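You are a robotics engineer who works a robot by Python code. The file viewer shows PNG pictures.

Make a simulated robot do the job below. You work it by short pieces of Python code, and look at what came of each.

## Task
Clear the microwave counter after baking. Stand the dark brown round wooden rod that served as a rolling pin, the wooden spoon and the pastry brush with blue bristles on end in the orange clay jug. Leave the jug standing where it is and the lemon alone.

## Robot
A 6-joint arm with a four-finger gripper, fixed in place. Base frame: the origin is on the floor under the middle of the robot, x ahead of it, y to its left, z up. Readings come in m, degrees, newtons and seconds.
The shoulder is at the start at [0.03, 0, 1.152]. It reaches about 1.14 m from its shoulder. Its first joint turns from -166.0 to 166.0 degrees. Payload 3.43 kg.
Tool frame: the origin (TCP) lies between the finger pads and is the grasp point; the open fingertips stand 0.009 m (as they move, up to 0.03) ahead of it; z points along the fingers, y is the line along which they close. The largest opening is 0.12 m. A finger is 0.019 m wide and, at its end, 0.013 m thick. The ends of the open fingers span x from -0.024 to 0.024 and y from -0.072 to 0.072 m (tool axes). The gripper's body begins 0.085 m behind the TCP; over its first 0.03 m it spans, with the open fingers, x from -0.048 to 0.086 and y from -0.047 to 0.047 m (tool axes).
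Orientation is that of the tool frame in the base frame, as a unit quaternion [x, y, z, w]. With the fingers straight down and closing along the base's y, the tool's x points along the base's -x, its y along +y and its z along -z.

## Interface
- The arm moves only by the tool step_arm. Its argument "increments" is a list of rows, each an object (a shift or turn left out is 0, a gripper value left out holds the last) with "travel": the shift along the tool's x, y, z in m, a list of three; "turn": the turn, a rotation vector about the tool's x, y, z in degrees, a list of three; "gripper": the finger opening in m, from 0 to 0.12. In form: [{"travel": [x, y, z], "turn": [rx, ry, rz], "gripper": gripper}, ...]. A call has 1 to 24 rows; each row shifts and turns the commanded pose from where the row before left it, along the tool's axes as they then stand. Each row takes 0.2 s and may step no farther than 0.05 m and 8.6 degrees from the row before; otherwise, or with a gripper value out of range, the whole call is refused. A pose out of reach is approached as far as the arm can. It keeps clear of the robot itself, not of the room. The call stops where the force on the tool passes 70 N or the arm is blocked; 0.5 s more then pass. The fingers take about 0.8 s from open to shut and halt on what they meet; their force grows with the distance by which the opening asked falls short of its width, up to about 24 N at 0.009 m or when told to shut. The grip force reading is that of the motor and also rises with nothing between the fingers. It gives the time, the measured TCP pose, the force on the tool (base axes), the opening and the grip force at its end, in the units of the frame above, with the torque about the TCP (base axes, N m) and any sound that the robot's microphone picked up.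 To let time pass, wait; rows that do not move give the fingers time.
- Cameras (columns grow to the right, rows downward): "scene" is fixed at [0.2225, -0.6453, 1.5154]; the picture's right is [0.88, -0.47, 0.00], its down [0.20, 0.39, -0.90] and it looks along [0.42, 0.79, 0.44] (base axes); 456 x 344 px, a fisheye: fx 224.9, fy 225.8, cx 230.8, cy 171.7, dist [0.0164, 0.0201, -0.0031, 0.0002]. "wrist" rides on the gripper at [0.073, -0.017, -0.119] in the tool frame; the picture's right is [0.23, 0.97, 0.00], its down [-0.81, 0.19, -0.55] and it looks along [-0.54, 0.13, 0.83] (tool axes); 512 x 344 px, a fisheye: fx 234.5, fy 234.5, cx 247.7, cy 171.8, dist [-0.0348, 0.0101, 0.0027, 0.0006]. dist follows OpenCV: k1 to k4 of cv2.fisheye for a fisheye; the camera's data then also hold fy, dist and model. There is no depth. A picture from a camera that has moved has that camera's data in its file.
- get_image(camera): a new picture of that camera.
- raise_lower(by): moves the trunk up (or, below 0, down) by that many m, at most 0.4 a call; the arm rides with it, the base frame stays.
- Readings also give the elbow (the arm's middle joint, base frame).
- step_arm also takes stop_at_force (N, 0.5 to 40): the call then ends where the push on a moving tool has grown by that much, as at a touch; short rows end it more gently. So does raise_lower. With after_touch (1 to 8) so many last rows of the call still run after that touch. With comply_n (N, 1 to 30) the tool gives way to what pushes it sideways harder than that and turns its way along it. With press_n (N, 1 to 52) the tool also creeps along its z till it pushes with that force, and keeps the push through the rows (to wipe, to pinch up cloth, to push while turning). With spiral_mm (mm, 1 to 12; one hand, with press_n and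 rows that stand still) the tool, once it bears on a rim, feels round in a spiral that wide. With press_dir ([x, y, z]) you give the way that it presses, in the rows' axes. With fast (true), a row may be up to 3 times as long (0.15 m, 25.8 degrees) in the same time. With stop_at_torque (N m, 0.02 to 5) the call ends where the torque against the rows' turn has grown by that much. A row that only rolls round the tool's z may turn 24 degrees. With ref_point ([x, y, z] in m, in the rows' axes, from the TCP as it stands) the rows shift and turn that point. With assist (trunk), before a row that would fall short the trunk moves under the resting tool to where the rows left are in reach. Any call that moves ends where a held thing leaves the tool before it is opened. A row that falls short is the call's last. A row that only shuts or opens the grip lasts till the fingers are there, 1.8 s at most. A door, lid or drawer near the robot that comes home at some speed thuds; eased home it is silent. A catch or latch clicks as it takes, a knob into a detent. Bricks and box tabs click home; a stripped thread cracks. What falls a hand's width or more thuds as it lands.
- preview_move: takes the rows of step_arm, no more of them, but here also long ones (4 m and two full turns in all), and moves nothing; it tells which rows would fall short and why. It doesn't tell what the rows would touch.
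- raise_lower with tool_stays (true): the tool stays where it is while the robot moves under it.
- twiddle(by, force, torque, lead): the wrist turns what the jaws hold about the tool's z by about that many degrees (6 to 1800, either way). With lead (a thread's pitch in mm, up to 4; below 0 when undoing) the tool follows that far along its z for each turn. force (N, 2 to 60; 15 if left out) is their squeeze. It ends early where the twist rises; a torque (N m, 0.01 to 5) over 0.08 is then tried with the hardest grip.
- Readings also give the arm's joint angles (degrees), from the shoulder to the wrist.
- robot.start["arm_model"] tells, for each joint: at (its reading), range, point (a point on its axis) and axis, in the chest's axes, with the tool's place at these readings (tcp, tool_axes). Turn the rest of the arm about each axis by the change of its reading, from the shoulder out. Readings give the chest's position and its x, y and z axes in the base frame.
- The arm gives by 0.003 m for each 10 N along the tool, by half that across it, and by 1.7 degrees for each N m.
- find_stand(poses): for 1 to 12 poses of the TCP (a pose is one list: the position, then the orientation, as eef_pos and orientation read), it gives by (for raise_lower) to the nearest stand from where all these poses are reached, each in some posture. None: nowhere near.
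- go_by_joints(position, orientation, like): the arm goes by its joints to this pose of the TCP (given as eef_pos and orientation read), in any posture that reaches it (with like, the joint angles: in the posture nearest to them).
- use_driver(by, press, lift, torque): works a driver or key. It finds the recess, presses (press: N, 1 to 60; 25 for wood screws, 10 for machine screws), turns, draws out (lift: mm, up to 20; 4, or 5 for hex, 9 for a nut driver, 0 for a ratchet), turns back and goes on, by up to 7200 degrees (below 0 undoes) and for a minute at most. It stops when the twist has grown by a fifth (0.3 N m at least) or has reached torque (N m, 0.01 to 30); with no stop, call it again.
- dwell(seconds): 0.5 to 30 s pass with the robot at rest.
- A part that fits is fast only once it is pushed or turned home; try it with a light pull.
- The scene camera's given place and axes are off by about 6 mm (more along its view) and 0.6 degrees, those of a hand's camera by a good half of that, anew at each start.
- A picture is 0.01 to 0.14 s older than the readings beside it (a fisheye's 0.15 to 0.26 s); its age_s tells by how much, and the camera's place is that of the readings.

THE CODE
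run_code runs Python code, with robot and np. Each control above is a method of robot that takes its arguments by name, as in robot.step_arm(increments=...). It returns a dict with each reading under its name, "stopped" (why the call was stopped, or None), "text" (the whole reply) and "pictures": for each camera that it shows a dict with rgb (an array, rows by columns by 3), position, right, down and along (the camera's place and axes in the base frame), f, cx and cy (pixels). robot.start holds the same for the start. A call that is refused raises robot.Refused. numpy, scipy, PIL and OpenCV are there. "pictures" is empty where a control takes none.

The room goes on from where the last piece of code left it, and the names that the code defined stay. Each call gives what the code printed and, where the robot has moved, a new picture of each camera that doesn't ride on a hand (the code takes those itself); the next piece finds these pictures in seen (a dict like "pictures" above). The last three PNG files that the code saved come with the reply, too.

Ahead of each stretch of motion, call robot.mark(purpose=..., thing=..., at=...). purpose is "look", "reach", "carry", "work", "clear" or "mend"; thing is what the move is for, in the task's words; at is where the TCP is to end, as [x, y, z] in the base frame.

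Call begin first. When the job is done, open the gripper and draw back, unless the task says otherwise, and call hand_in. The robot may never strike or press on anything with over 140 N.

Request:
begin()

```text
The code runs in /workdir/runs/start0.
time_s: 0.0
eef_pos: [0.3358, -0.3034, 1.3497]
orientation: [-0.001, 1.0, 0.0, -0.001]
wrist_force: [0.0, -0.5, -1.0]
ft_torque: [-0.04, 0.01, 0.0]
opening: 0.1194
grip_force: 0.1
joint angles: [44.8, -7.5, 0.0, 85.6, 0.0, 90.0, -44.8]
elbow: [-0.0117, 0.0379, 1.5645]
trunk travel left (down, up): [-0.139, 0.401]
chest position: [0.0025, -0.0006, 1.1523]
chest axes: [[1.0, 0.0002, -0.0013], [-0.0002, 1.0, 0.0003], [0.0013, -0.0003, 1.0]]
at 0 s; pictures: scene
```

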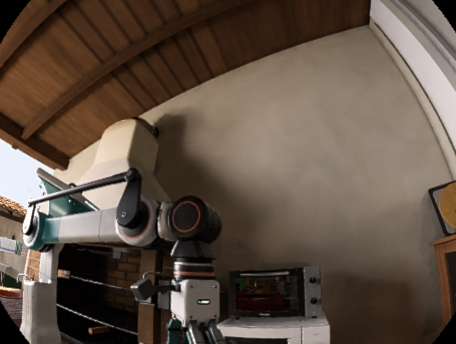

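```python
from PIL import Image
import cv2, json
s=robot.start
print({k:v for k,v in s.items() if k not in('pictures',)})
def show(p,name,sc=2):
    im=Image.fromarray(p['rgb']); im=im.resize((im.width*sc,im.height*sc),Image.LANCZOS); im.save(name)
w=robot.get_image(camera='wrist'); print(w['text'])
p=w['pictures']['wrist']; print({k:v for k,v in p.items() if k!='rgb'})
show(p,'w0.png',3); W0=p
q=s['pictures']['scene']; print({k:v for k,v in q.items() if k!='rgb'})
show(q,'s0.png',3)
```

```text
{'stopped': None, 'text': 'time_s: 0.0\neef_pos: [0.3358, -0.3034, 1.3497]\norientation: [-0.001, 1.0, 0.0, -0.001]\nwrist_force: [0.0, -0.5, -1.0]\nft_torque: [-0.04, 0.01, 0.0]\nopening: 0.1194\ngrip_force: 0.1\njoint angles: [44.8, -7.5, 0.0, 85.6, 0.0, 90.0, -44.8]\nelbow: [-0.0117, 0.0379, 1.5645]\ntrunk travel left (down, up): [-0.139, 0.401]\nchest position: [0.0025, -0.0006, 1.1523]\nchest axes: [[1.0, 0.0002, -0.0013], [-0.0002, 1.0, 0.0003], [0.0013, -0.0003, 1.0]]', 'time_s': 0.0, 'eef_pos': [0.3358, -0.3034, 1.3497], 'orientation': [-0.001, 1.0, 0.0, -0.001], 'wrist_force': [0.0, -0.5, -1.0], 'ft_torque': [-0.04, 0.01, 0.0], 'opening': 0.1194, 'grip_force': 0.1, 'joint angles': [44.8, -7.5, 0.0, 85.6, 0.0, 90.0, -44.8], 'elbow': [-0.0117, 0.0379, 1.5645], 'trunk travel left (down, up)': [-0.139, 0.401], 'chest position': [0.0025, -0.0006, 1.1523], 'chest axes': [[1.0, 0.0002, -0.0013], [-0.0002, 1.0, 0.0003], [0.0013, -0.0003, 1.0]], 'arm_model': {'at': [44.85, -7.51, 0.0, 85.59, 0.01, 89.98, -44.85], 'range': [[-164.0, 164.0], [-52.0, 84.0], [0.0, 0.0], [28.0, 167.0], [-164.0, 164.0], [-115.0, 115.0], [-172.0, 172.0]], 'point': [[0.0288, 0.0003, -0.1742], [0.0285, 0.0004, 0.0008], [0.0168, 0.0119, 0.1245], [-0.0105, 0.0388, 0.4131], [0.2609, -0.2312, 0.4431], [0.3318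, -0.3017, 0.4432], [0.3319, -0.3017, 0.3782]], 'axis': [[0.0013, -0.0003, -1.0], [0.0, 0.0, 0.0], [0.0, 0.0, 0.0], [0.0, 0.0, 0.0], [0.709, -0.7052, 0.0011], [0.7052, 0.709, 0.0008], [0.0016, -0.0004, -1.0]], 'slides': [False, False, False, False, False, False, False], 'tcp': [0.3322, -0.3018, 0.2002], 'tool_axes': [[-1.0, 0.0, -0.0016], [0.0, 1.0, -0.0004], [0.0016, -0.0004, -1.0]]}}
taken
{'position': array([ 0.2633, -0.3217,  1.4685]), 'right': array([-0.2299,  0.9732,  0.0011]), 'down': array([0.8119, 0.1912, 0.5516]), 'along': array([ 0.5367,  0.1278, -0.8341]), 'f': 234.5, 'cx': 247.7, 'cy': 171.8, 'fy': 234.5, 'dist': array([-0.0348,  0.0101,  0.0027,  0.0006]), 'model': 'fisheye', 'age_s': 0.165}
{'position': array([ 0.2225, -0.6453,  1.5154]), 'right': array([ 0.8848, -0.466 ,  0.    ]), 'down': array([ 0.2048,  0.3888, -0.8983]), 'along': array([0.4186, 0.7948, 0.4394]), 'f': 224.9, 'cx': 230.8, 'cy': 171.7, 'fy': 225.8, 'dist': array([ 0.0164,  0.0201, -0.0031,  0.0002]), 'model': 'fisheye', 'age_s': 0.222}
at 0 s; pictures: w0.png, s0.png
```

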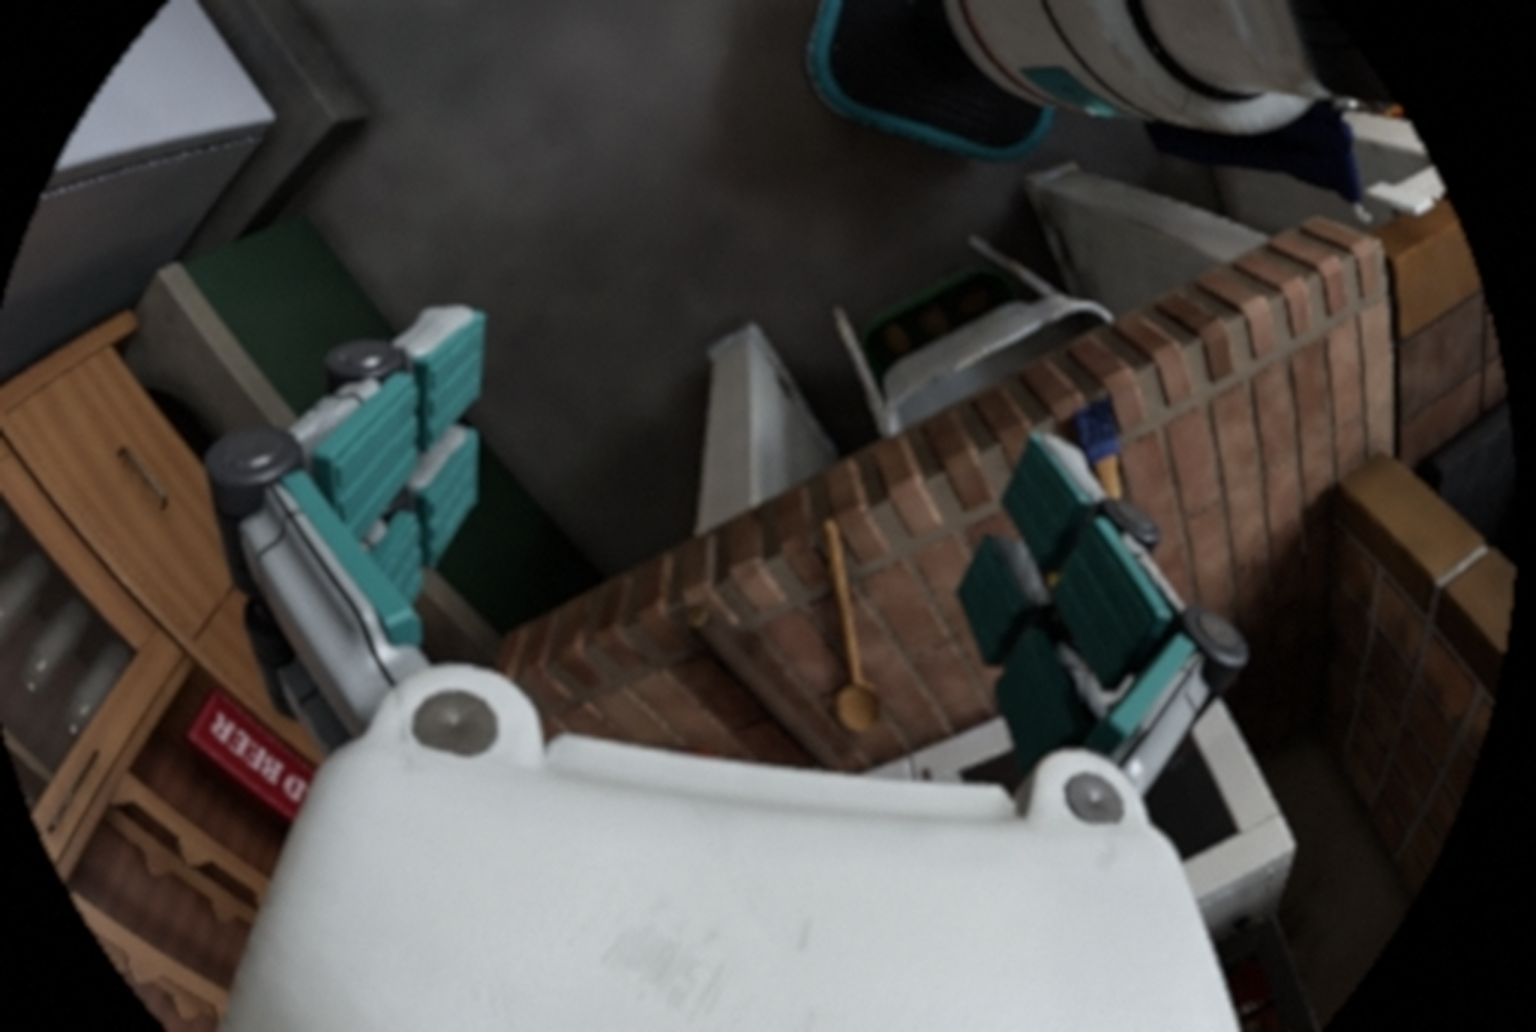

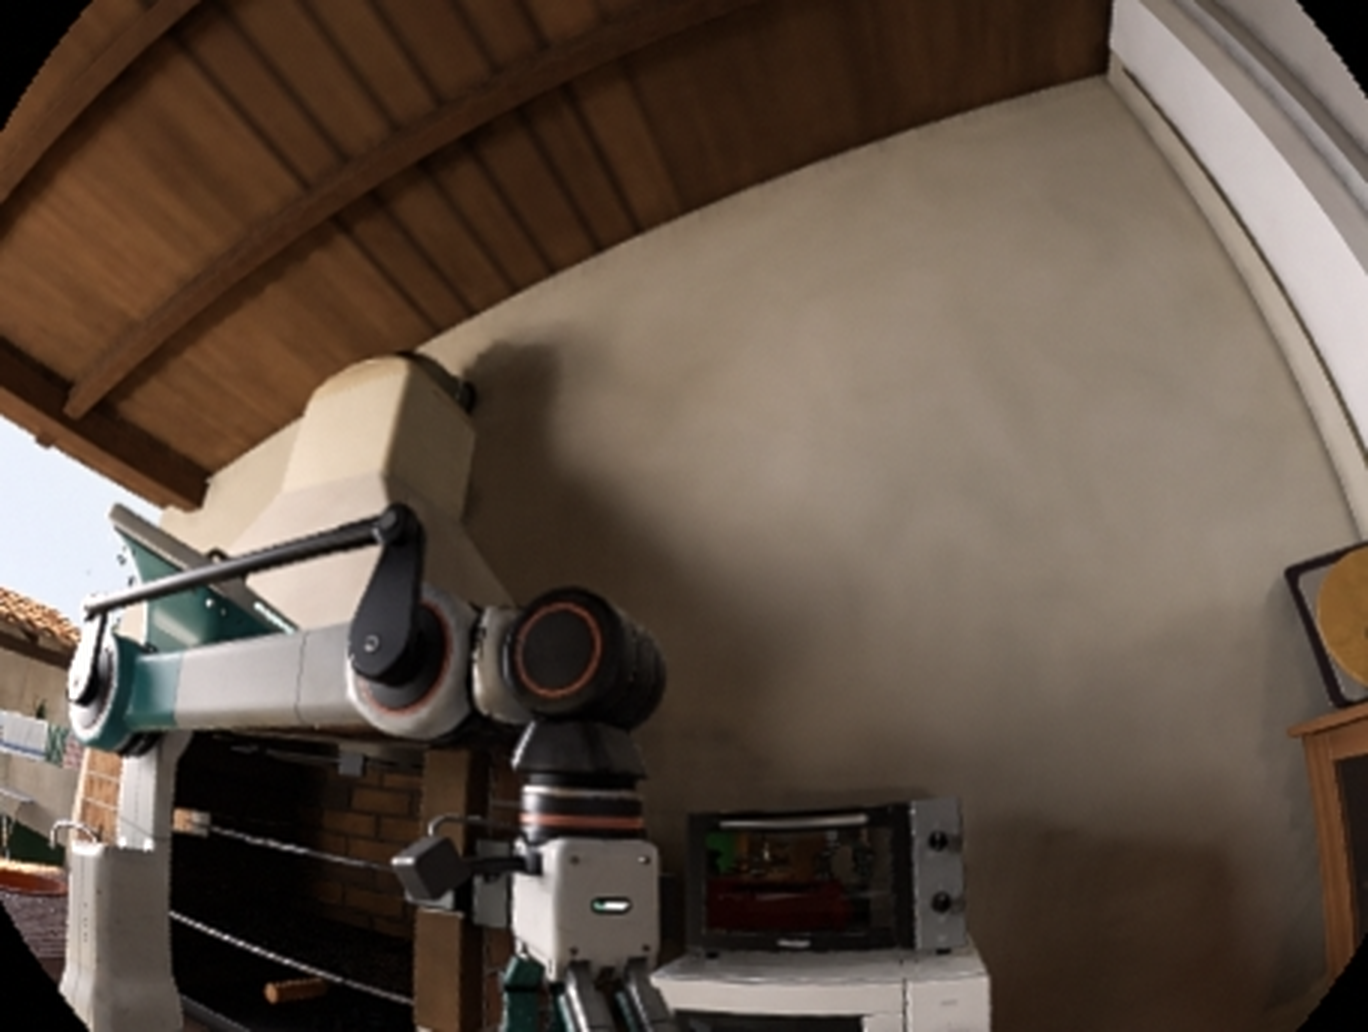

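```python
from scipy.spatial.transform import Rotation as Rot, Slerp
def ray(p,u,v):
    x=(u-p['cx'])/p['f']; y=(v-p['cy'])/p['fy']; td=np.hypot(x,y); k=p['dist']; t=td
    for _ in range(20):
        t=t-(t*(1+k[0]*t**2+k[1]*t**4+k[2]*t**6+k[3]*t**8)-td)/(1+3*k[0]*t**2+5*k[1]*t**4+7*k[2]*t**6+9*k[3]*t**8)
    s=np.sin(t)/max(td,1e-9)
    d=p['right']*x*s+p['down']*y*s+p['along']*np.cos(t)
    return d/np.linalg.norm(d)
def proj(p,P):
    P=np.asarray(P,float); d=P-p['position']
    x=d@p['right'];y=d@p['down'];z=d@p['along']; r=np.hypot(x,y); t=np.arctan2(r,z);k=p['dist']
    td=t*(1+k[0]*t**2+k[1]*t**4+k[2]*t**6+k[3]*t**8); s=td/np.maximum(r,1e-9)
    return np.stack([p['cx']+p['f']*x*s,p['cy']+p['fy']*y*s],-1)
def onz(p,u,v,z):
    d=ray(p,u,v); return p['position']+d*(z-p['position'][2])/d[2]
def tri(obs):
    A=np.zeros((3,3));b=np.zeros(3)
    for p,u,v in obs:
        d=ray(p,u,v);M=np.eye(3)-np.outer(d,d);A+=M;b+=M@p['position']
    X=np.linalg.solve(A,b)
    return X,[np.round(proj(p,X)-[u,v],1) for p,u,v in obs]
def ortho(p,z,xr,yr,res=0.001,name=None,grid=0.05,gain=1.5):
    xs=np.arange(xr[1],xr[0],-res); ys=np.arange(yr[1],yr[0],-res)
    X,Y=np.meshgrid(xs,ys,indexing='ij')
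    uv=proj(p,np.stack([X,Y,np.full_like(X,z)],-1)).astype(np.float32)
    im=cv2.remap(p['rgb'],uv[...,0],uv[...,1],cv2.INTER_CUBIC)
    im=np.clip(im.astype(float)*gain,0,255).astype(np.uint8)
    if grid:
        ov=im.copy()
        for x in np.arange(np.ceil(xr[0]/grid)*grid,xr[1],grid):
            r=int(round((xr[1]-x)/res)); cv2.line(ov,(0,r),(im.shape[1],r),(0,255,255),1)
        for y in np.arange(np.ceil(yr[0]/grid)*grid,yr[1],grid):
            c=int(round((yr[1]-y)/res)); cv2.line(ov,(c,0),(c,im.shape[0]),(0,255,255),1)
        im=cv2.addWeighted(im,0.8,ov,0.2,0)
        for x in np.arange(np.ceil(xr[0]/grid)*grid,xr[1],grid):
            r=int(round((xr[1]-x)/res)); cv2.putText(im,'%.2f'%x,(0,r),0,0.4,(255,255,0),1)
        for y in np.arange(np.ceil(yr[0]/grid)*grid,yr[1],grid):
            c=int(round((yr[1]-y)/res)); cv2.putText(im,'%.2f'%y,(c-15,12),0,0.4,(255,255,0),1)
    if name: Image.fromarray(im).save(name)
    return im
def crop(p,u0,v0,u1,v1,name,sc=8,gain=1.5,pts=None,step=10):
    a=np.clip(p['rgb'][v0:v1,u0:u1].astype(float)*gain,0,255).astype(np.uint8)
    im=cv2.resize(a,None,fx=sc,fy=sc,interpolation=cv2.INTER_CUBIC)
    for u in range((u0//step+1)*step,u1,step):
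        c=int((u-u0+.5)*sc); cv2.line(im,(c,0),(c,8),(255,255,0),1); cv2.putText(im,str(u),(c-12,20),0,0.4,(255,255,0),1)
    for v in range((v0//step+1)*step,v1,step):
        r=int((v-v0+.5)*sc); cv2.line(im,(0,r),(8,r),(255,255,0),1); cv2.putText(im,str(v),(10,r+4),0,0.4,(255,255,0),1)
    if pts is not None:
        for u,v in pts: cv2.circle(im,(int((u-u0+.5)*sc),int((v-v0+.5)*sc)),2,(0,255,0),-1)
    Image.fromarray(im).save(name)
for z in (0.85,0.95,1.05):
    print(z,[np.round(onz(W0,u/3,v/3,z),3) for u,v in [(830,520),(858,705),(700,615),(840,765),(1095,410),(710,752),(1290,845)]])
ortho(W0,0.95,(0.1,1.1),(-0.8,0.6),name='o.png',grid=0.1)
crop(W0,200,120,400,280,'c.png',sc=6)
```

```text
0.85 [array([ 0.646, -0.136,  0.85 ]), array([ 0.923, -0.006,  0.85 ]), array([ 0.809, -0.244,  0.85 ]), array([1.06 , 0.015, 0.85 ]), array([0.446, 0.105, 0.85 ]), array([ 1.068, -0.18 ,  0.85 ]), array([1.398, 1.544, 0.85 ])]
0.95 [array([ 0.584, -0.166,  0.95 ]), array([ 0.816, -0.057,  0.95 ]), array([ 0.721, -0.257,  0.95 ]), array([ 0.931, -0.04 ,  0.95 ]), array([0.416, 0.036, 0.95 ]), array([ 0.938, -0.203,  0.95 ]), array([1.214, 1.242, 0.95 ])]
1.05 [array([ 0.522, -0.196,  1.05 ]), array([ 0.71 , -0.108,  1.05 ]), array([ 0.633, -0.269,  1.05 ]), array([ 0.802, -0.094,  1.05 ]), array([ 0.387, -0.033,  1.05 ]), array([ 0.808, -0.226,  1.05 ]), array([1.031, 0.941, 1.05 ])]
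at 0 s; pictures: o.png, c.png
```

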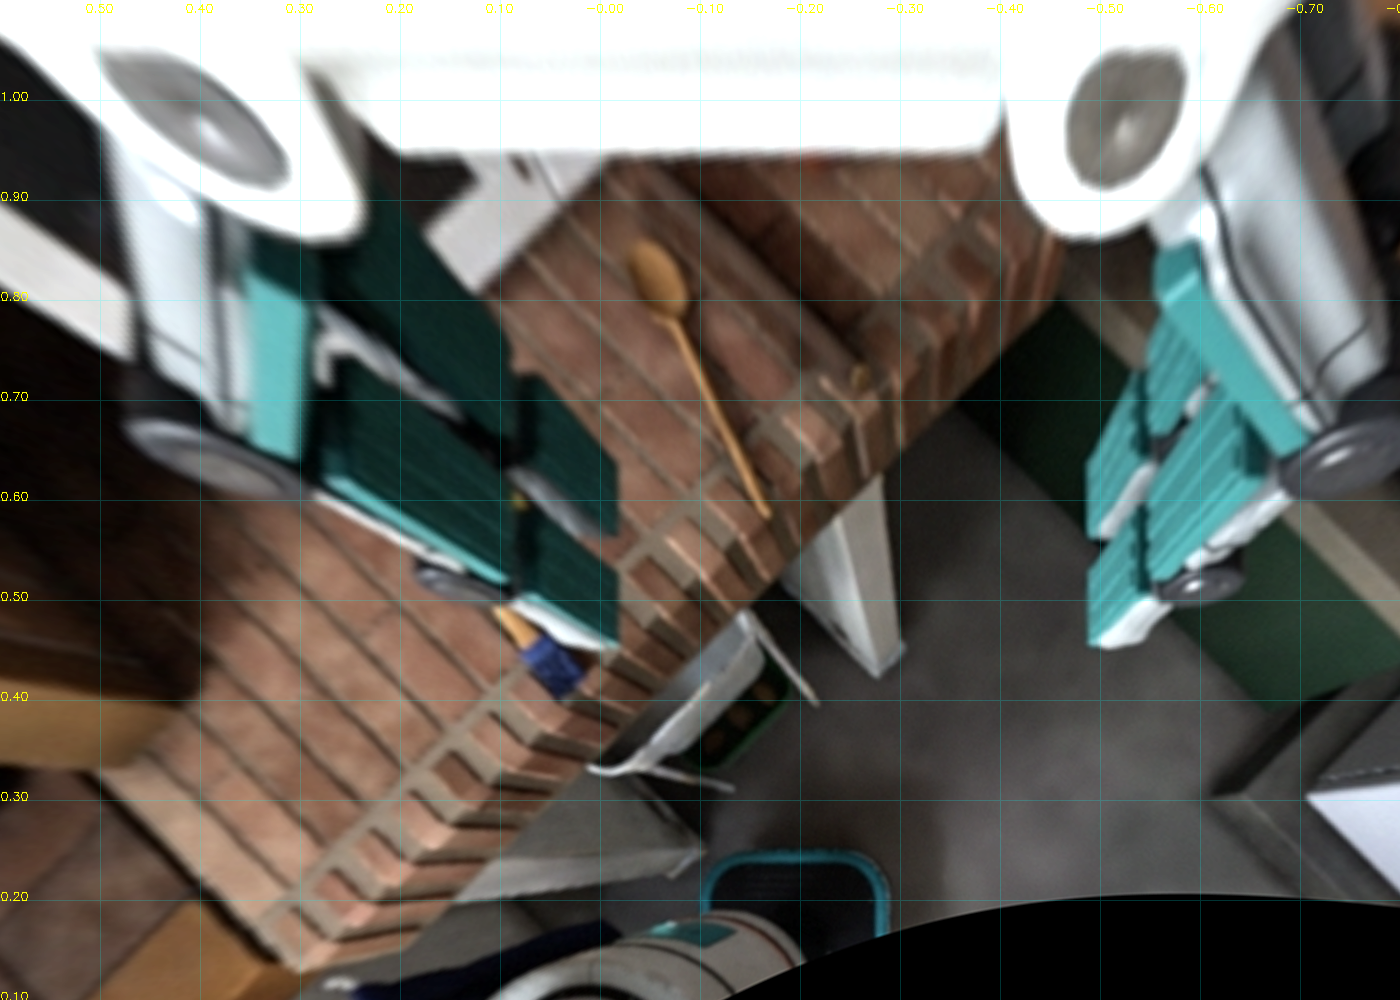

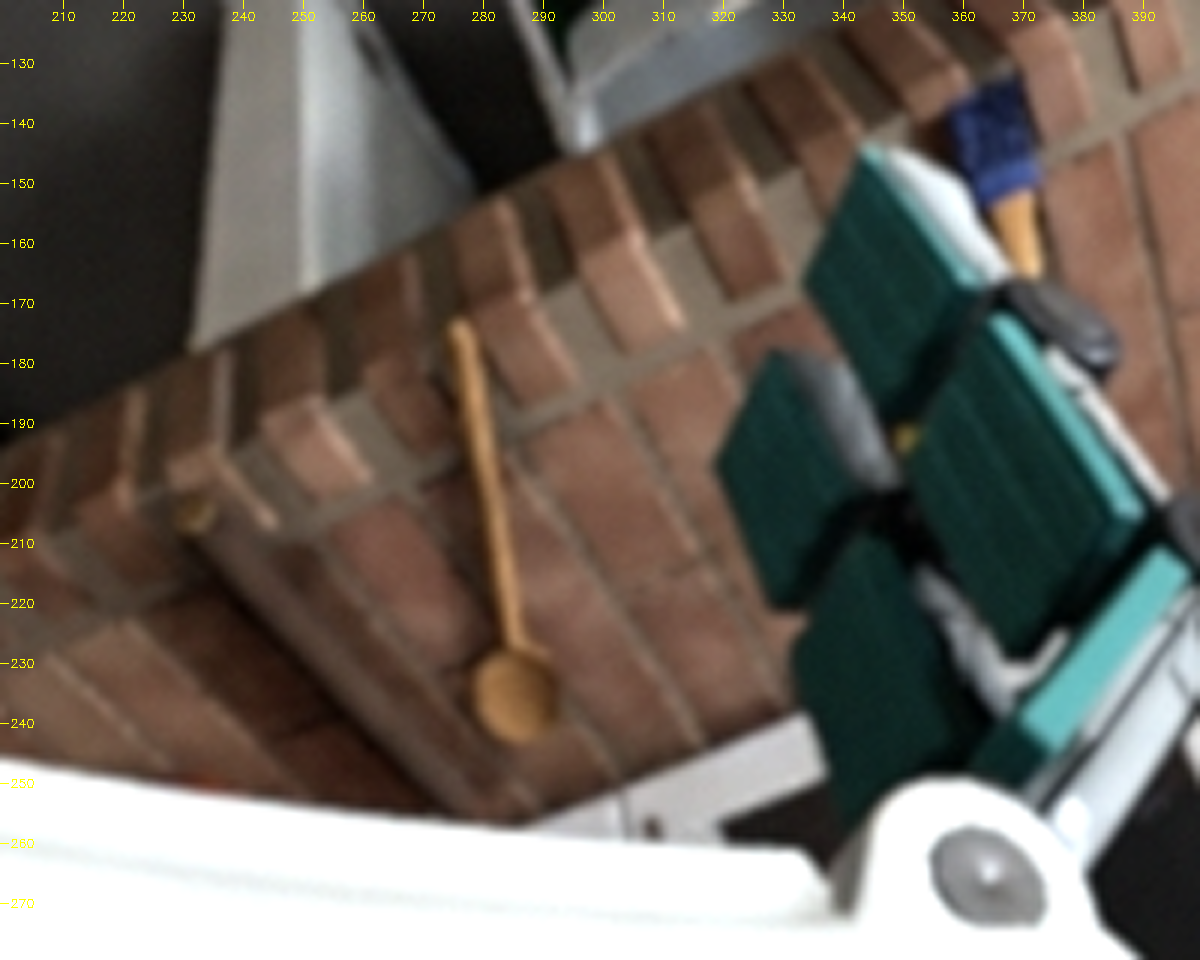

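```python
S0=robot.start['pictures']['scene']
X,e=tri([(W0,1290/3,845/3),(S0,652/3,978/3)]); print(X,e)
for z in (0.85,0.9,0.95,1.0): print(z,onz(W0,1218/3,700/3,z))
state={'r':robot.start}
def cur():
    r=state['r']; return np.array(r['eef_pos']),Rot.from_quat(r['orientation'])
Rdown=Rot.from_quat([0,1,0,0])
def ori(yaw,pitch=0,roll=0):
    # yaw about base z; pitch: fingers swing from down to forward; roll about tool z
    return Rot.from_euler('z',yaw,degrees=True)*Rot.from_euler('y',-pitch,degrees=True)*Rdown*Rot.from_euler('z',roll,degrees=True)
def rows_from(poses,start=None,grips=None):
    p,R=start or cur(); rows=[]
    for i,(q,Q) in enumerate(poses):
        row={'travel':[float(a) for a in R.inv().apply(np.array(q)-p)],'turn':[float(a) for a in (R.inv()*Q).as_rotvec(degrees=True)]}
        if grips is not None and grips[i] is not None: row['gripper']=float(grips[i])
        rows.append(row); p,R=np.array(q),Q
    return rows
def path(wps,start=None,v=0.035,w=7.0,blend=0.12,ease=True):
    # smooth path via waypoints, rounded corners, eased speed
    from scipy.ndimage import gaussian_filter1d
    p,R=start or cur(); P=[p]+[np.array(a,float) for a,_ in wps]; Q=[R]+[b for _,b in wps]
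    c=[0]
    for i in range(len(wps)):
        c.append(c[-1]+max(np.linalg.norm(P[i+1]-P[i])/v,np.degrees((Q[i].inv()*Q[i+1]).magnitude())/w,1e-3))
    c=np.array(c); N=400; t=np.linspace(0,c[-1],N)
    PP=np.stack([np.interp(t,c,np.array(P)[:,k]) for k in range(3)],1)
    QQ=Slerp(c,Rot.concatenate(Q))(np.clip(t,0,c[-1])).as_quat()
    for i in range(1,N):
        if QQ[i]@QQ[i-1]<0: QQ[i]*=-1
    A=np.hstack([PP,QQ])
    if len(wps)>1 and blend>0:
        sg=min(blend*6,np.diff(c).min()*0.4)/c[-1]*N
        E=np.vstack([2*A[0]-A[:0:-1],A,2*A[-1]-A[-2::-1]]); A=gaussian_filter1d(E,sg,axis=0)[N-1:2*N-1]
    n=int(np.ceil(c[-1]))+(1 if ease else 0)
    wgt=np.ones(n)
    if ease and n>=3: wgt[0]=wgt[-1]=0.5
    ss=np.cumsum(wgt)/wgt.sum()*c[-1]
    B=np.stack([np.interp(ss,t,A[:,k]) for k in range(7)],1)
    return [(b[:3],Rot.from_quat(b[3:])) for b in B]
def brief(r):
    print({k:r[k] for k in ('time_s','eef_pos','orientation','wrist_force','ft_torque','opening','grip_force','joint angles','stopped') if k in r})
    for l in r['text'].split('\n'):
        if not any(l.startswith(k) for k in ('time_s','eef_pos','orientation','wrist_force','ft_torque','opening','grip_force','joint angles','chest axes','elbow','trunk travel')): print('  ',l)
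def go(wps,grip=None,v=0.035,w=7.0,blend=0.12,ease=True,**kw):
    ps=path(wps,v=v,w=w,blend=blend,ease=ease)
    rows=rows_from(ps,grips=[grip]*len(ps))
    for i in range(0,len(rows),24):
        r=robot.step_arm(increments=rows[i:i+24],**kw); state['r']=r
        if r['stopped']: break
    brief(r); return r
def prev(wps,start=None):
    r=robot.preview_move(increments=rows_from(wps,start)); print(r['text']); return r
def snap(name=None,sc=3):
    import time; time.sleep(0.3)
    p=robot.get_image(camera='wrist')['pictures']['wrist']
    if name:
        q=dict(p); q['rgb']=np.clip(255*(p['rgb']/255.)**0.75,0,255).astype(np.uint8); show(q,name,sc)
    return p
prev([([0.58,-0.36,1.33],ori(25,15))])
```

```text
[0.65349854 0.31045988 1.2691035 ] [array([-0. ,  3.8]), array([-1.2,  2.3])]
0.85 [0.84072672 0.63730367 0.85      ]
0.9 [0.79404712 0.5597771  0.9       ]
0.95 [0.74736751 0.48225053 0.95      ]
1.0 [0.70068791 0.40472396 1.        ]
every row is in reach
at 0 s; pictures: scene
```

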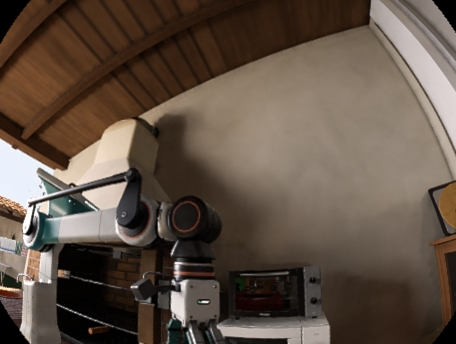

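```python
tp=[0.53,-0.33,1.34]
robot.mark(purpose='reach',thing='dark brown wooden rod',at=tp)
go([(tp,ori(25,18))])
W1=snap('w1.png')
ortho(W1,1.03,(0.3,1.2),(-0.6,0.5),name='o.png',grid=0.1)
```

```text
{'time_s': 2.7, 'eef_pos': [0.5278, -0.3295, 1.3423], 'orientation': [-0.213, 0.964, 0.034, 0.154], 'wrist_force': [-0.5, -1.2, 0.7], 'ft_torque': [-0.04, -0.01, 0.0], 'opening': 0.1194, 'grip_force': 0.0, 'joint angles': [40.2, 10.3, 0.0, 88.0, 16.6, 82.4, -66.2], 'stopped': None}
   joints allow a turn about the tool's z of: [230.0, -100.0]
   chest position: [0.0026, -0.0015, 1.1522]
at 3 s; pictures: scene, w1.png, o.png
```

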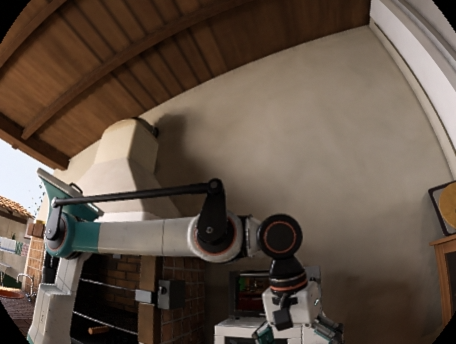

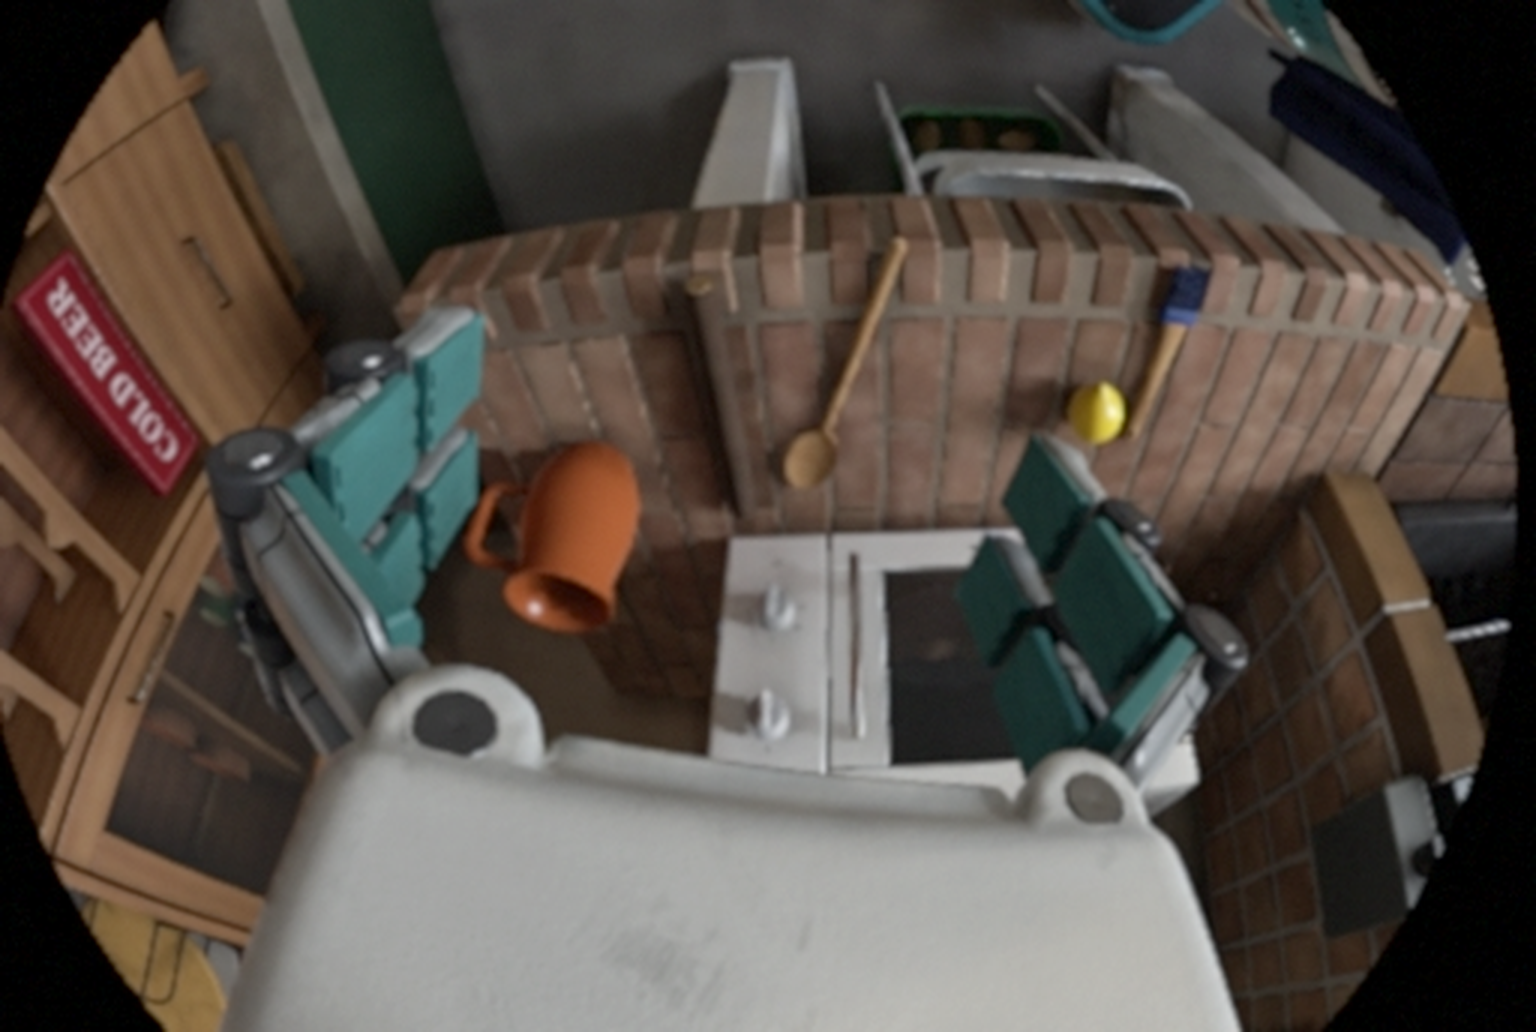

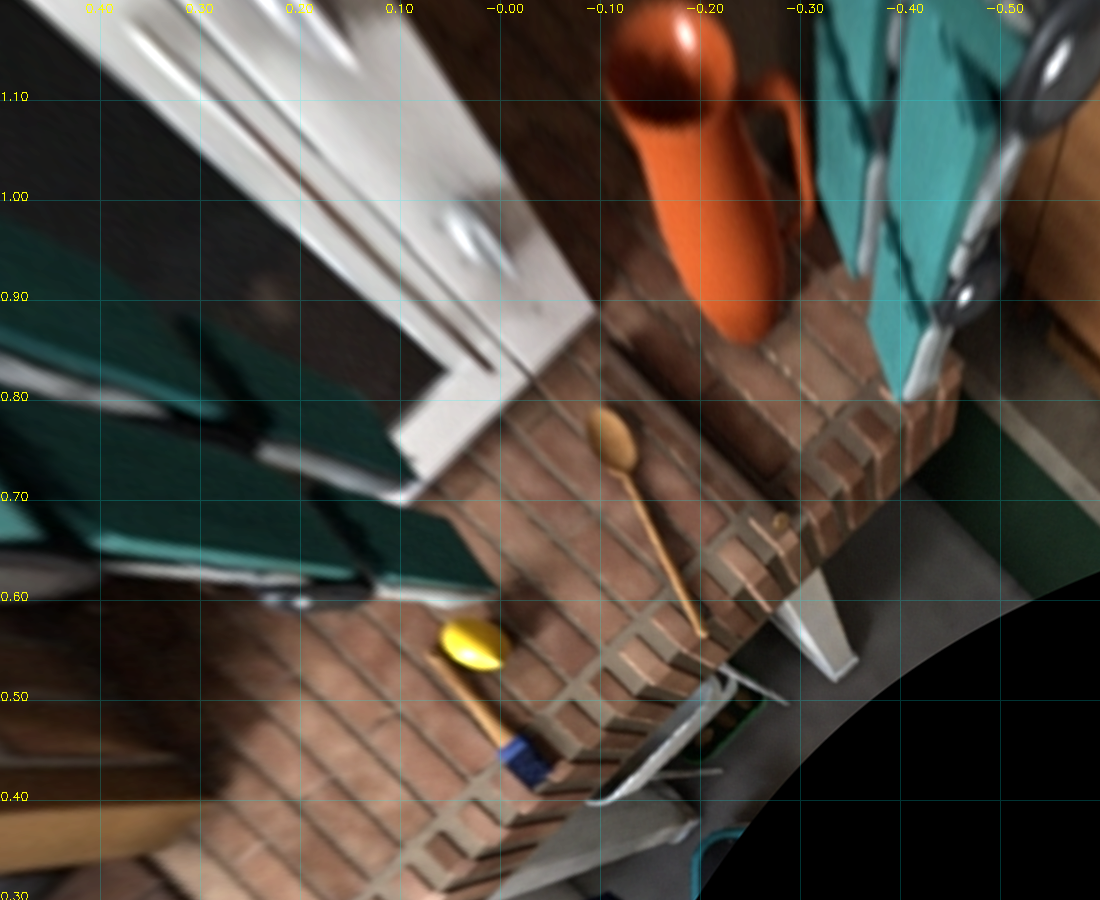

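```python
def snapavg(n=6):
    ps=[robot.get_image(camera='wrist')['pictures']['wrist'] for _ in range(n)]
    p=dict(ps[-1]); p['rgb']=np.mean([a['rgb'].astype(float) for a in ps],0).round().astype(np.uint8); return p
W1=snapavg()
crop(W1,145,70,315,220,'c1.png',sc=8,gain=1.9)
crop(W1,330,70,430,170,'c2.png',sc=8,gain=1.6)
# plane sweep for the counter height
for z in np.arange(0.94,1.06,0.005):
    sc=[]
    for xr,yr in [((0.57,0.66),(-0.09,-0.05)),((0.28,0.42),(0.12,0.25)),((0.77,0.85),(-0.34,-0.26))]:
        a=ortho(W0,z,xr,yr,grid=0).astype(float);b=ortho(W1,z,xr,yr,grid=0).astype(float)
        a-=cv2.GaussianBlur(a,(0,0),10);b-=cv2.GaussianBlur(b,(0,0),10)
        sc.append((a*b).sum()/np.sqrt((a*a).sum()*(b*b).sum()))
    print(round(z,3),np.round(sc,2))
```

```text
0.94 [0.73 0.85 0.58]
0.945 [0.5  0.76 0.47]
0.95 [0.23 0.55 0.33]
0.955 [-0.02  0.26  0.19]
0.96 [-0.19 -0.    0.04]
0.965 [-0.24 -0.19 -0.06]
0.97 [-0.23 -0.3  -0.07]
0.975 [-0.2  -0.31 -0.07]
0.98 [-0.15 -0.28 -0.04]
0.985 [-0.09 -0.23 -0.  ]
0.99 [-0.03 -0.16  0.04]
0.995 [ 0.06 -0.09  0.07]
1.0 [ 0.14 -0.06  0.1 ]
1.005 [ 0.14 -0.05  0.1 ]
1.01 [ 0.14 -0.06  0.1 ]
1.015 [ 0.13 -0.1   0.11]
1.02 [ 0.08 -0.16  0.07]
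1.025 [ 0.   -0.22  0.05]
1.03 [-0.09 -0.25  0.  ]
1.035 [-0.17 -0.11 -0.01]
1.04 [-0.2   0.19  0.01]
1.045 [-0.1   0.52  0.01]
1.05 [ 0.03  0.68 -0.02]
1.055 [ 0.16  0.5  -0.03]
1.06 [ 0.24  0.18 -0.03]
at 3 s; pictures: c1.png, c2.png
```

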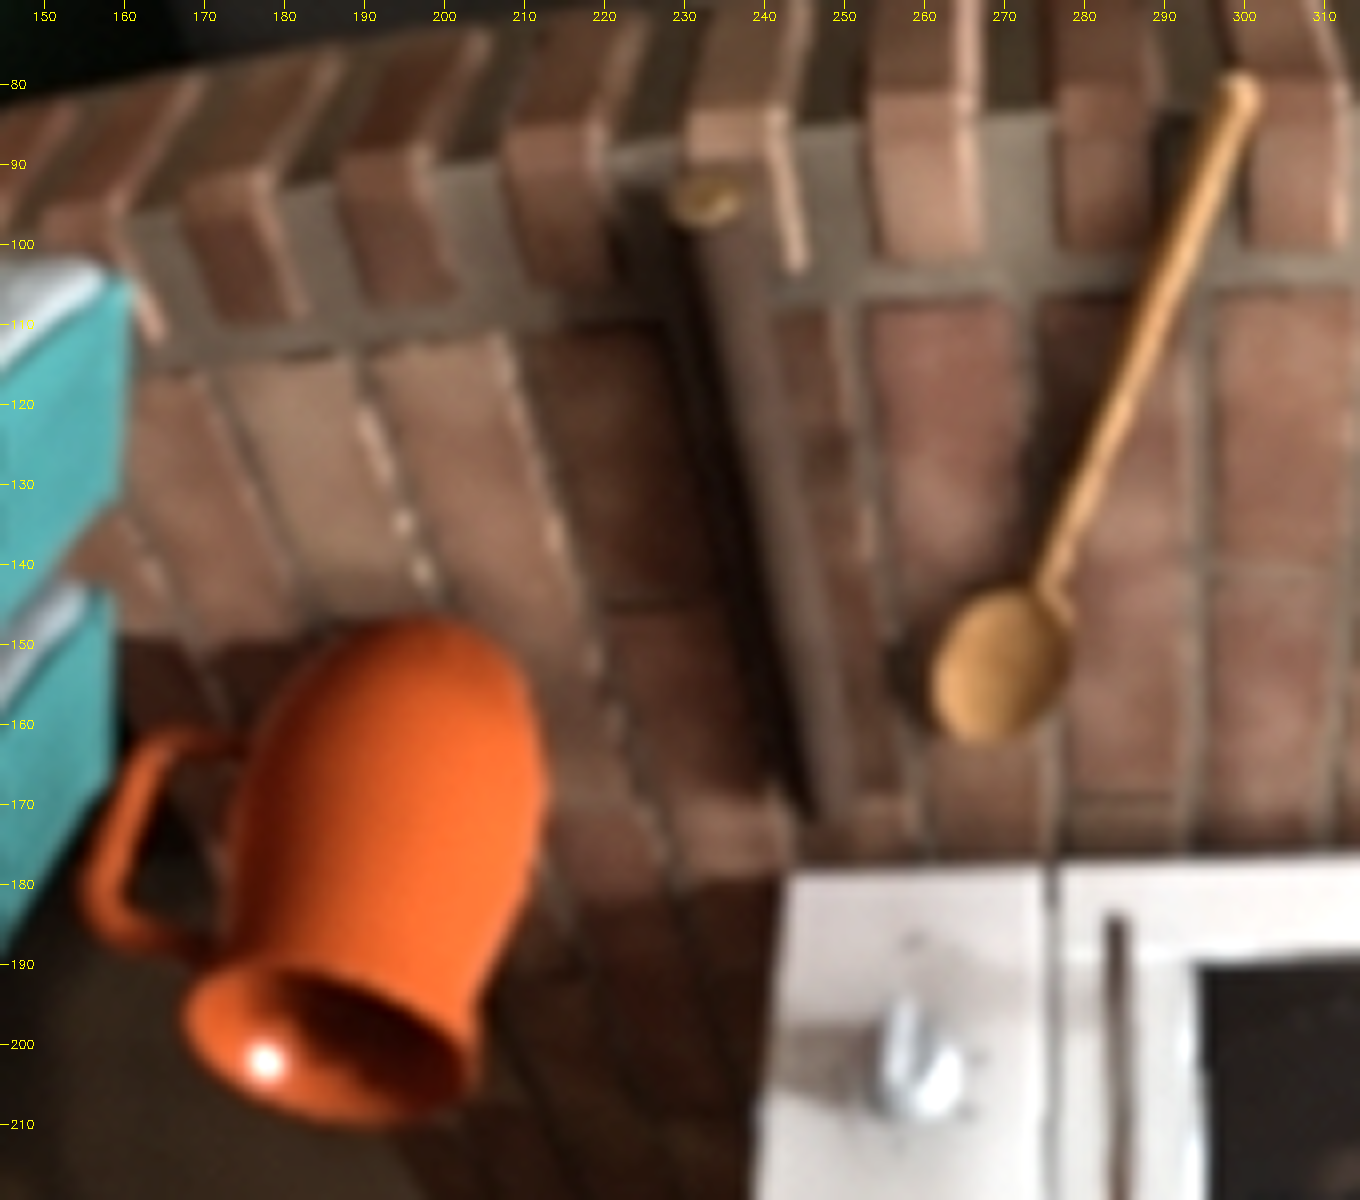

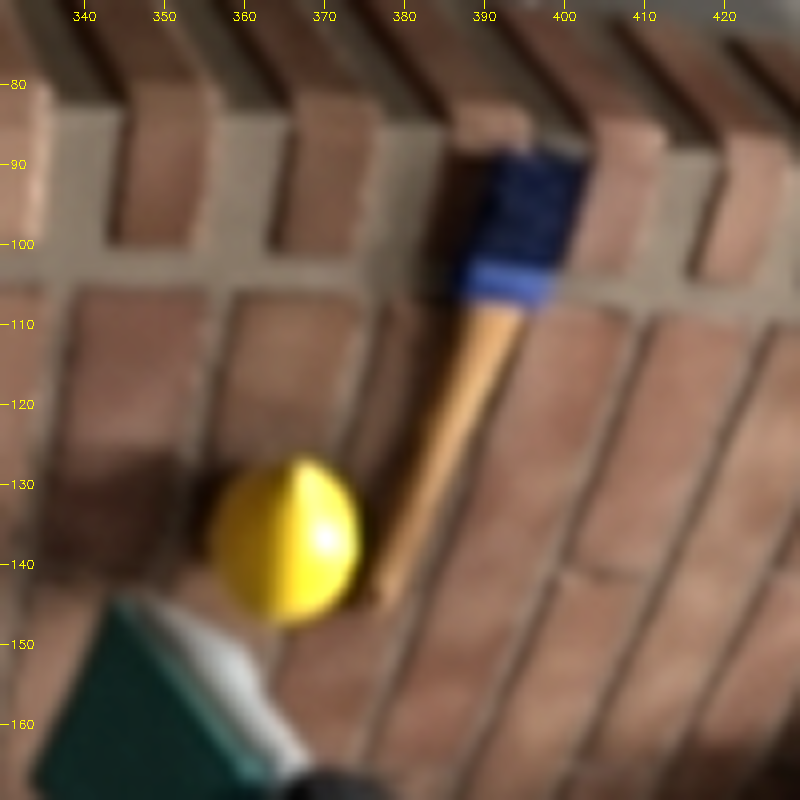

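```python
def sweep(A,B,zs,regs):
    for z in zs:
        sc=[]
        for xr,yr in regs:
            a=ortho(A,z,xr,yr,grid=0).astype(float);b=ortho(B,z,xr,yr,grid=0).astype(float)
            a-=cv2.GaussianBlur(a,(0,0),10);b-=cv2.GaussianBlur(b,(0,0),10)
            sc.append((a*b).sum()/np.sqrt((a*a).sum()*(b*b).sum()))
        print(round(z,3),np.round(sc,2))
sweep(W0,W1,np.arange(0.915,0.95,0.003),[((0.57,0.68),(-0.08,-0.02)),((0.28,0.42),(0.12,0.25)),((0.80,0.90),(-0.34,-0.24))])
pts={'spoon tip':((276.2,173.2),(299.8,79.2)),'spoon bowl':((285.5,235.3),(269.5,152.8)),'spoon neck':((285.2,226.5),(275.5,142.5)),
'rod near':((231.5,205.3),(232.7,94.7)),'rod far':((279,253),(248.5,172)),'brush ferrule':((368,152.3),(392,107.5)),'brush tip':((363.5,135.5),(397.8,88.7)),
'mw top left':((430,281.7),(399,261)),'mw door bottom':((303,250),(275.7,177.3)),'lemon':((350,192),(362,137))}
for k,(a,b) in pts.items():
    X,e=tri([(W0,*a),(W1,*b)]); print(k,np.round(X,4),e)
ortho(W1,0.935,(0.3,1.3),(-0.6,0.4),name='o.png',grid=0.05,gain=1.9)
```

```text
0.915 [0.02 0.1  0.55]
0.918 [0.14 0.17 0.6 ]
0.921 [0.28 0.27 0.65]
0.924 [0.43 0.39 0.69]
0.927 [0.57 0.51 0.71]
0.93 [0.68 0.64 0.71]
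0.933 [0.75 0.74 0.69]
0.936 [0.78 0.82 0.64]
0.939 [0.74 0.85 0.55]
0.942 [0.65 0.84 0.45]
0.945 [0.51 0.76 0.34]
0.948 [0.34 0.64 0.23]
spoon tip [ 0.592  -0.1626  0.9375] [array([0.2, 0.2]), array([-0.1, -0.3])]
spoon bowl [ 0.8237 -0.0555  0.9464] [array([0.2, 0.4]), array([-0.1, -0.5])]
spoon neck [ 0.7771 -0.0738  0.9506] [array([0.2, 0.3]), array([-0.1, -0.5])]
rod near [ 0.7254 -0.26    0.9496] [array([0.4, 0.5]), array([-0.2, -0.7])]
rod far [ 0.9691 -0.0256  0.9148] [array([0.4, 0.8]), array([-0.1, -1.1])]
brush ferrule [0.4599 0.0743 0.9431] [array([0.1, 0.2]), array([-0. , -0.2])]
brush tip [0.4158 0.0328 0.9441] [array([-0.2, -0.2]), array([0.1, 0.3])]
mw top left [0.6299 0.2802 1.272 ] [array([0.2, 0.9]), array([ 0.1, -1. ])]
mw door bottom [0.9098 0.05   0.934 ] [array([0.3, 0.5]), array([-0.1, -0.7])]
lemon [0.5704 0.0466 0.996 ] [array([0.6, 1. ]), array([-0.2, -1.2])]
at 3 s; pictures: o.png
```

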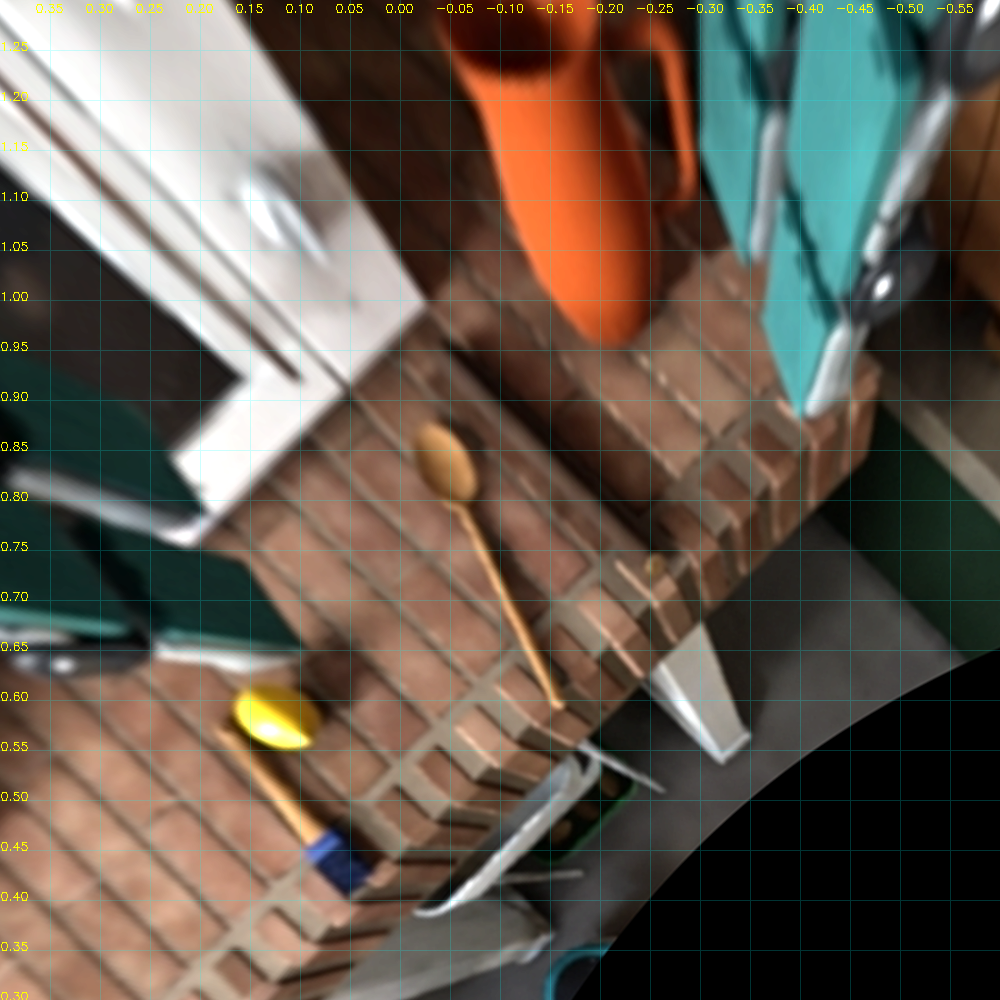

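```python
from scipy.optimize import least_squares
def circ(c,r,n=90):
    a=np.linspace(0,2*np.pi,n,endpoint=False); return np.stack([c[0]+r*np.cos(a),c[1]+r*np.sin(a),np.full(n,c[2])],1)
def c2p(x,y,u0,v0,sc): return (x/sc+u0-.5,y/sc+v0-.5)
rim1=[c2p(x,y,145,70,8) for x,y in [(183,1020),(200,1062),(260,1103),(340,1126),(420,1124),(465,1100),(476,1072),(440,1022),(370,983),(290,963),(220,970)]]
def fitc(P):
    f=least_squares(lambda a:np.hypot(P[:,0]-a[0],P[:,1]-a[1])-a[2],[P[:,0].mean(),P[:,1].mean(),0.05]); return f.x,np.std(f.fun)
for z in (1.09,1.10,1.11,1.12,1.13,1.14):
    print(z,fitc(np.array([onz(W1,u,v,z) for u,v in rim1])))
base=[c2p(x,y,145,70,8) for x,y in [(345,637),(380,621),(420,616),(460,621),(495,642)]]
print(fitc(np.array([onz(W1,u,v,0.935) for u,v in base])))
pts=np.vstack([proj(W1,circ([0.99,-0.2,0.935],0.038,30)),proj(W1,circ([0.99,-0.2,1.125],0.05,30)),proj(W1,circ([0.99,-0.2,1.01],0.058,30))])
crop(W1,145,130,265,220,'c1.png',sc=10,gain=1.9,pts=pts)
ortho(W1,0.95,(0.68,1.02),(-0.32,0.02),res=0.0004,name='o.png',grid=0.05,gain=2.5)
ortho(W0,0.95,(0.68,1.02),(-0.32,0.02),res=0.0004,name='o0.png',grid=0.05,gain=2.5)
```

```text
1.09 (array([ 1.03157158, -0.20205263,  0.05779236]), np.float64(0.0008750090665823954))
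1.1 (array([ 1.01431374, -0.20754833,  0.05610696]), np.float64(0.000849491158545613))
1.11 (array([ 0.99705589, -0.21304402,  0.05442156]), np.float64(0.0008239732505087953))
1.12 (array([ 0.97979804, -0.21853972,  0.05273616]), np.float64(0.000798455342471995))
1.13 (array([ 0.9625402 , -0.22403541,  0.05105076]), np.float64(0.0007729374344351811))
1.14 (array([ 0.94528235, -0.2295311 ,  0.04936536]), np.float64(0.0007474195263983347))
(array([ 0.99615953, -0.20836319,  0.04295878]), np.float64(0.0008165877330029205))
at 3 s; pictures: c1.png, o.png, o0.png
```

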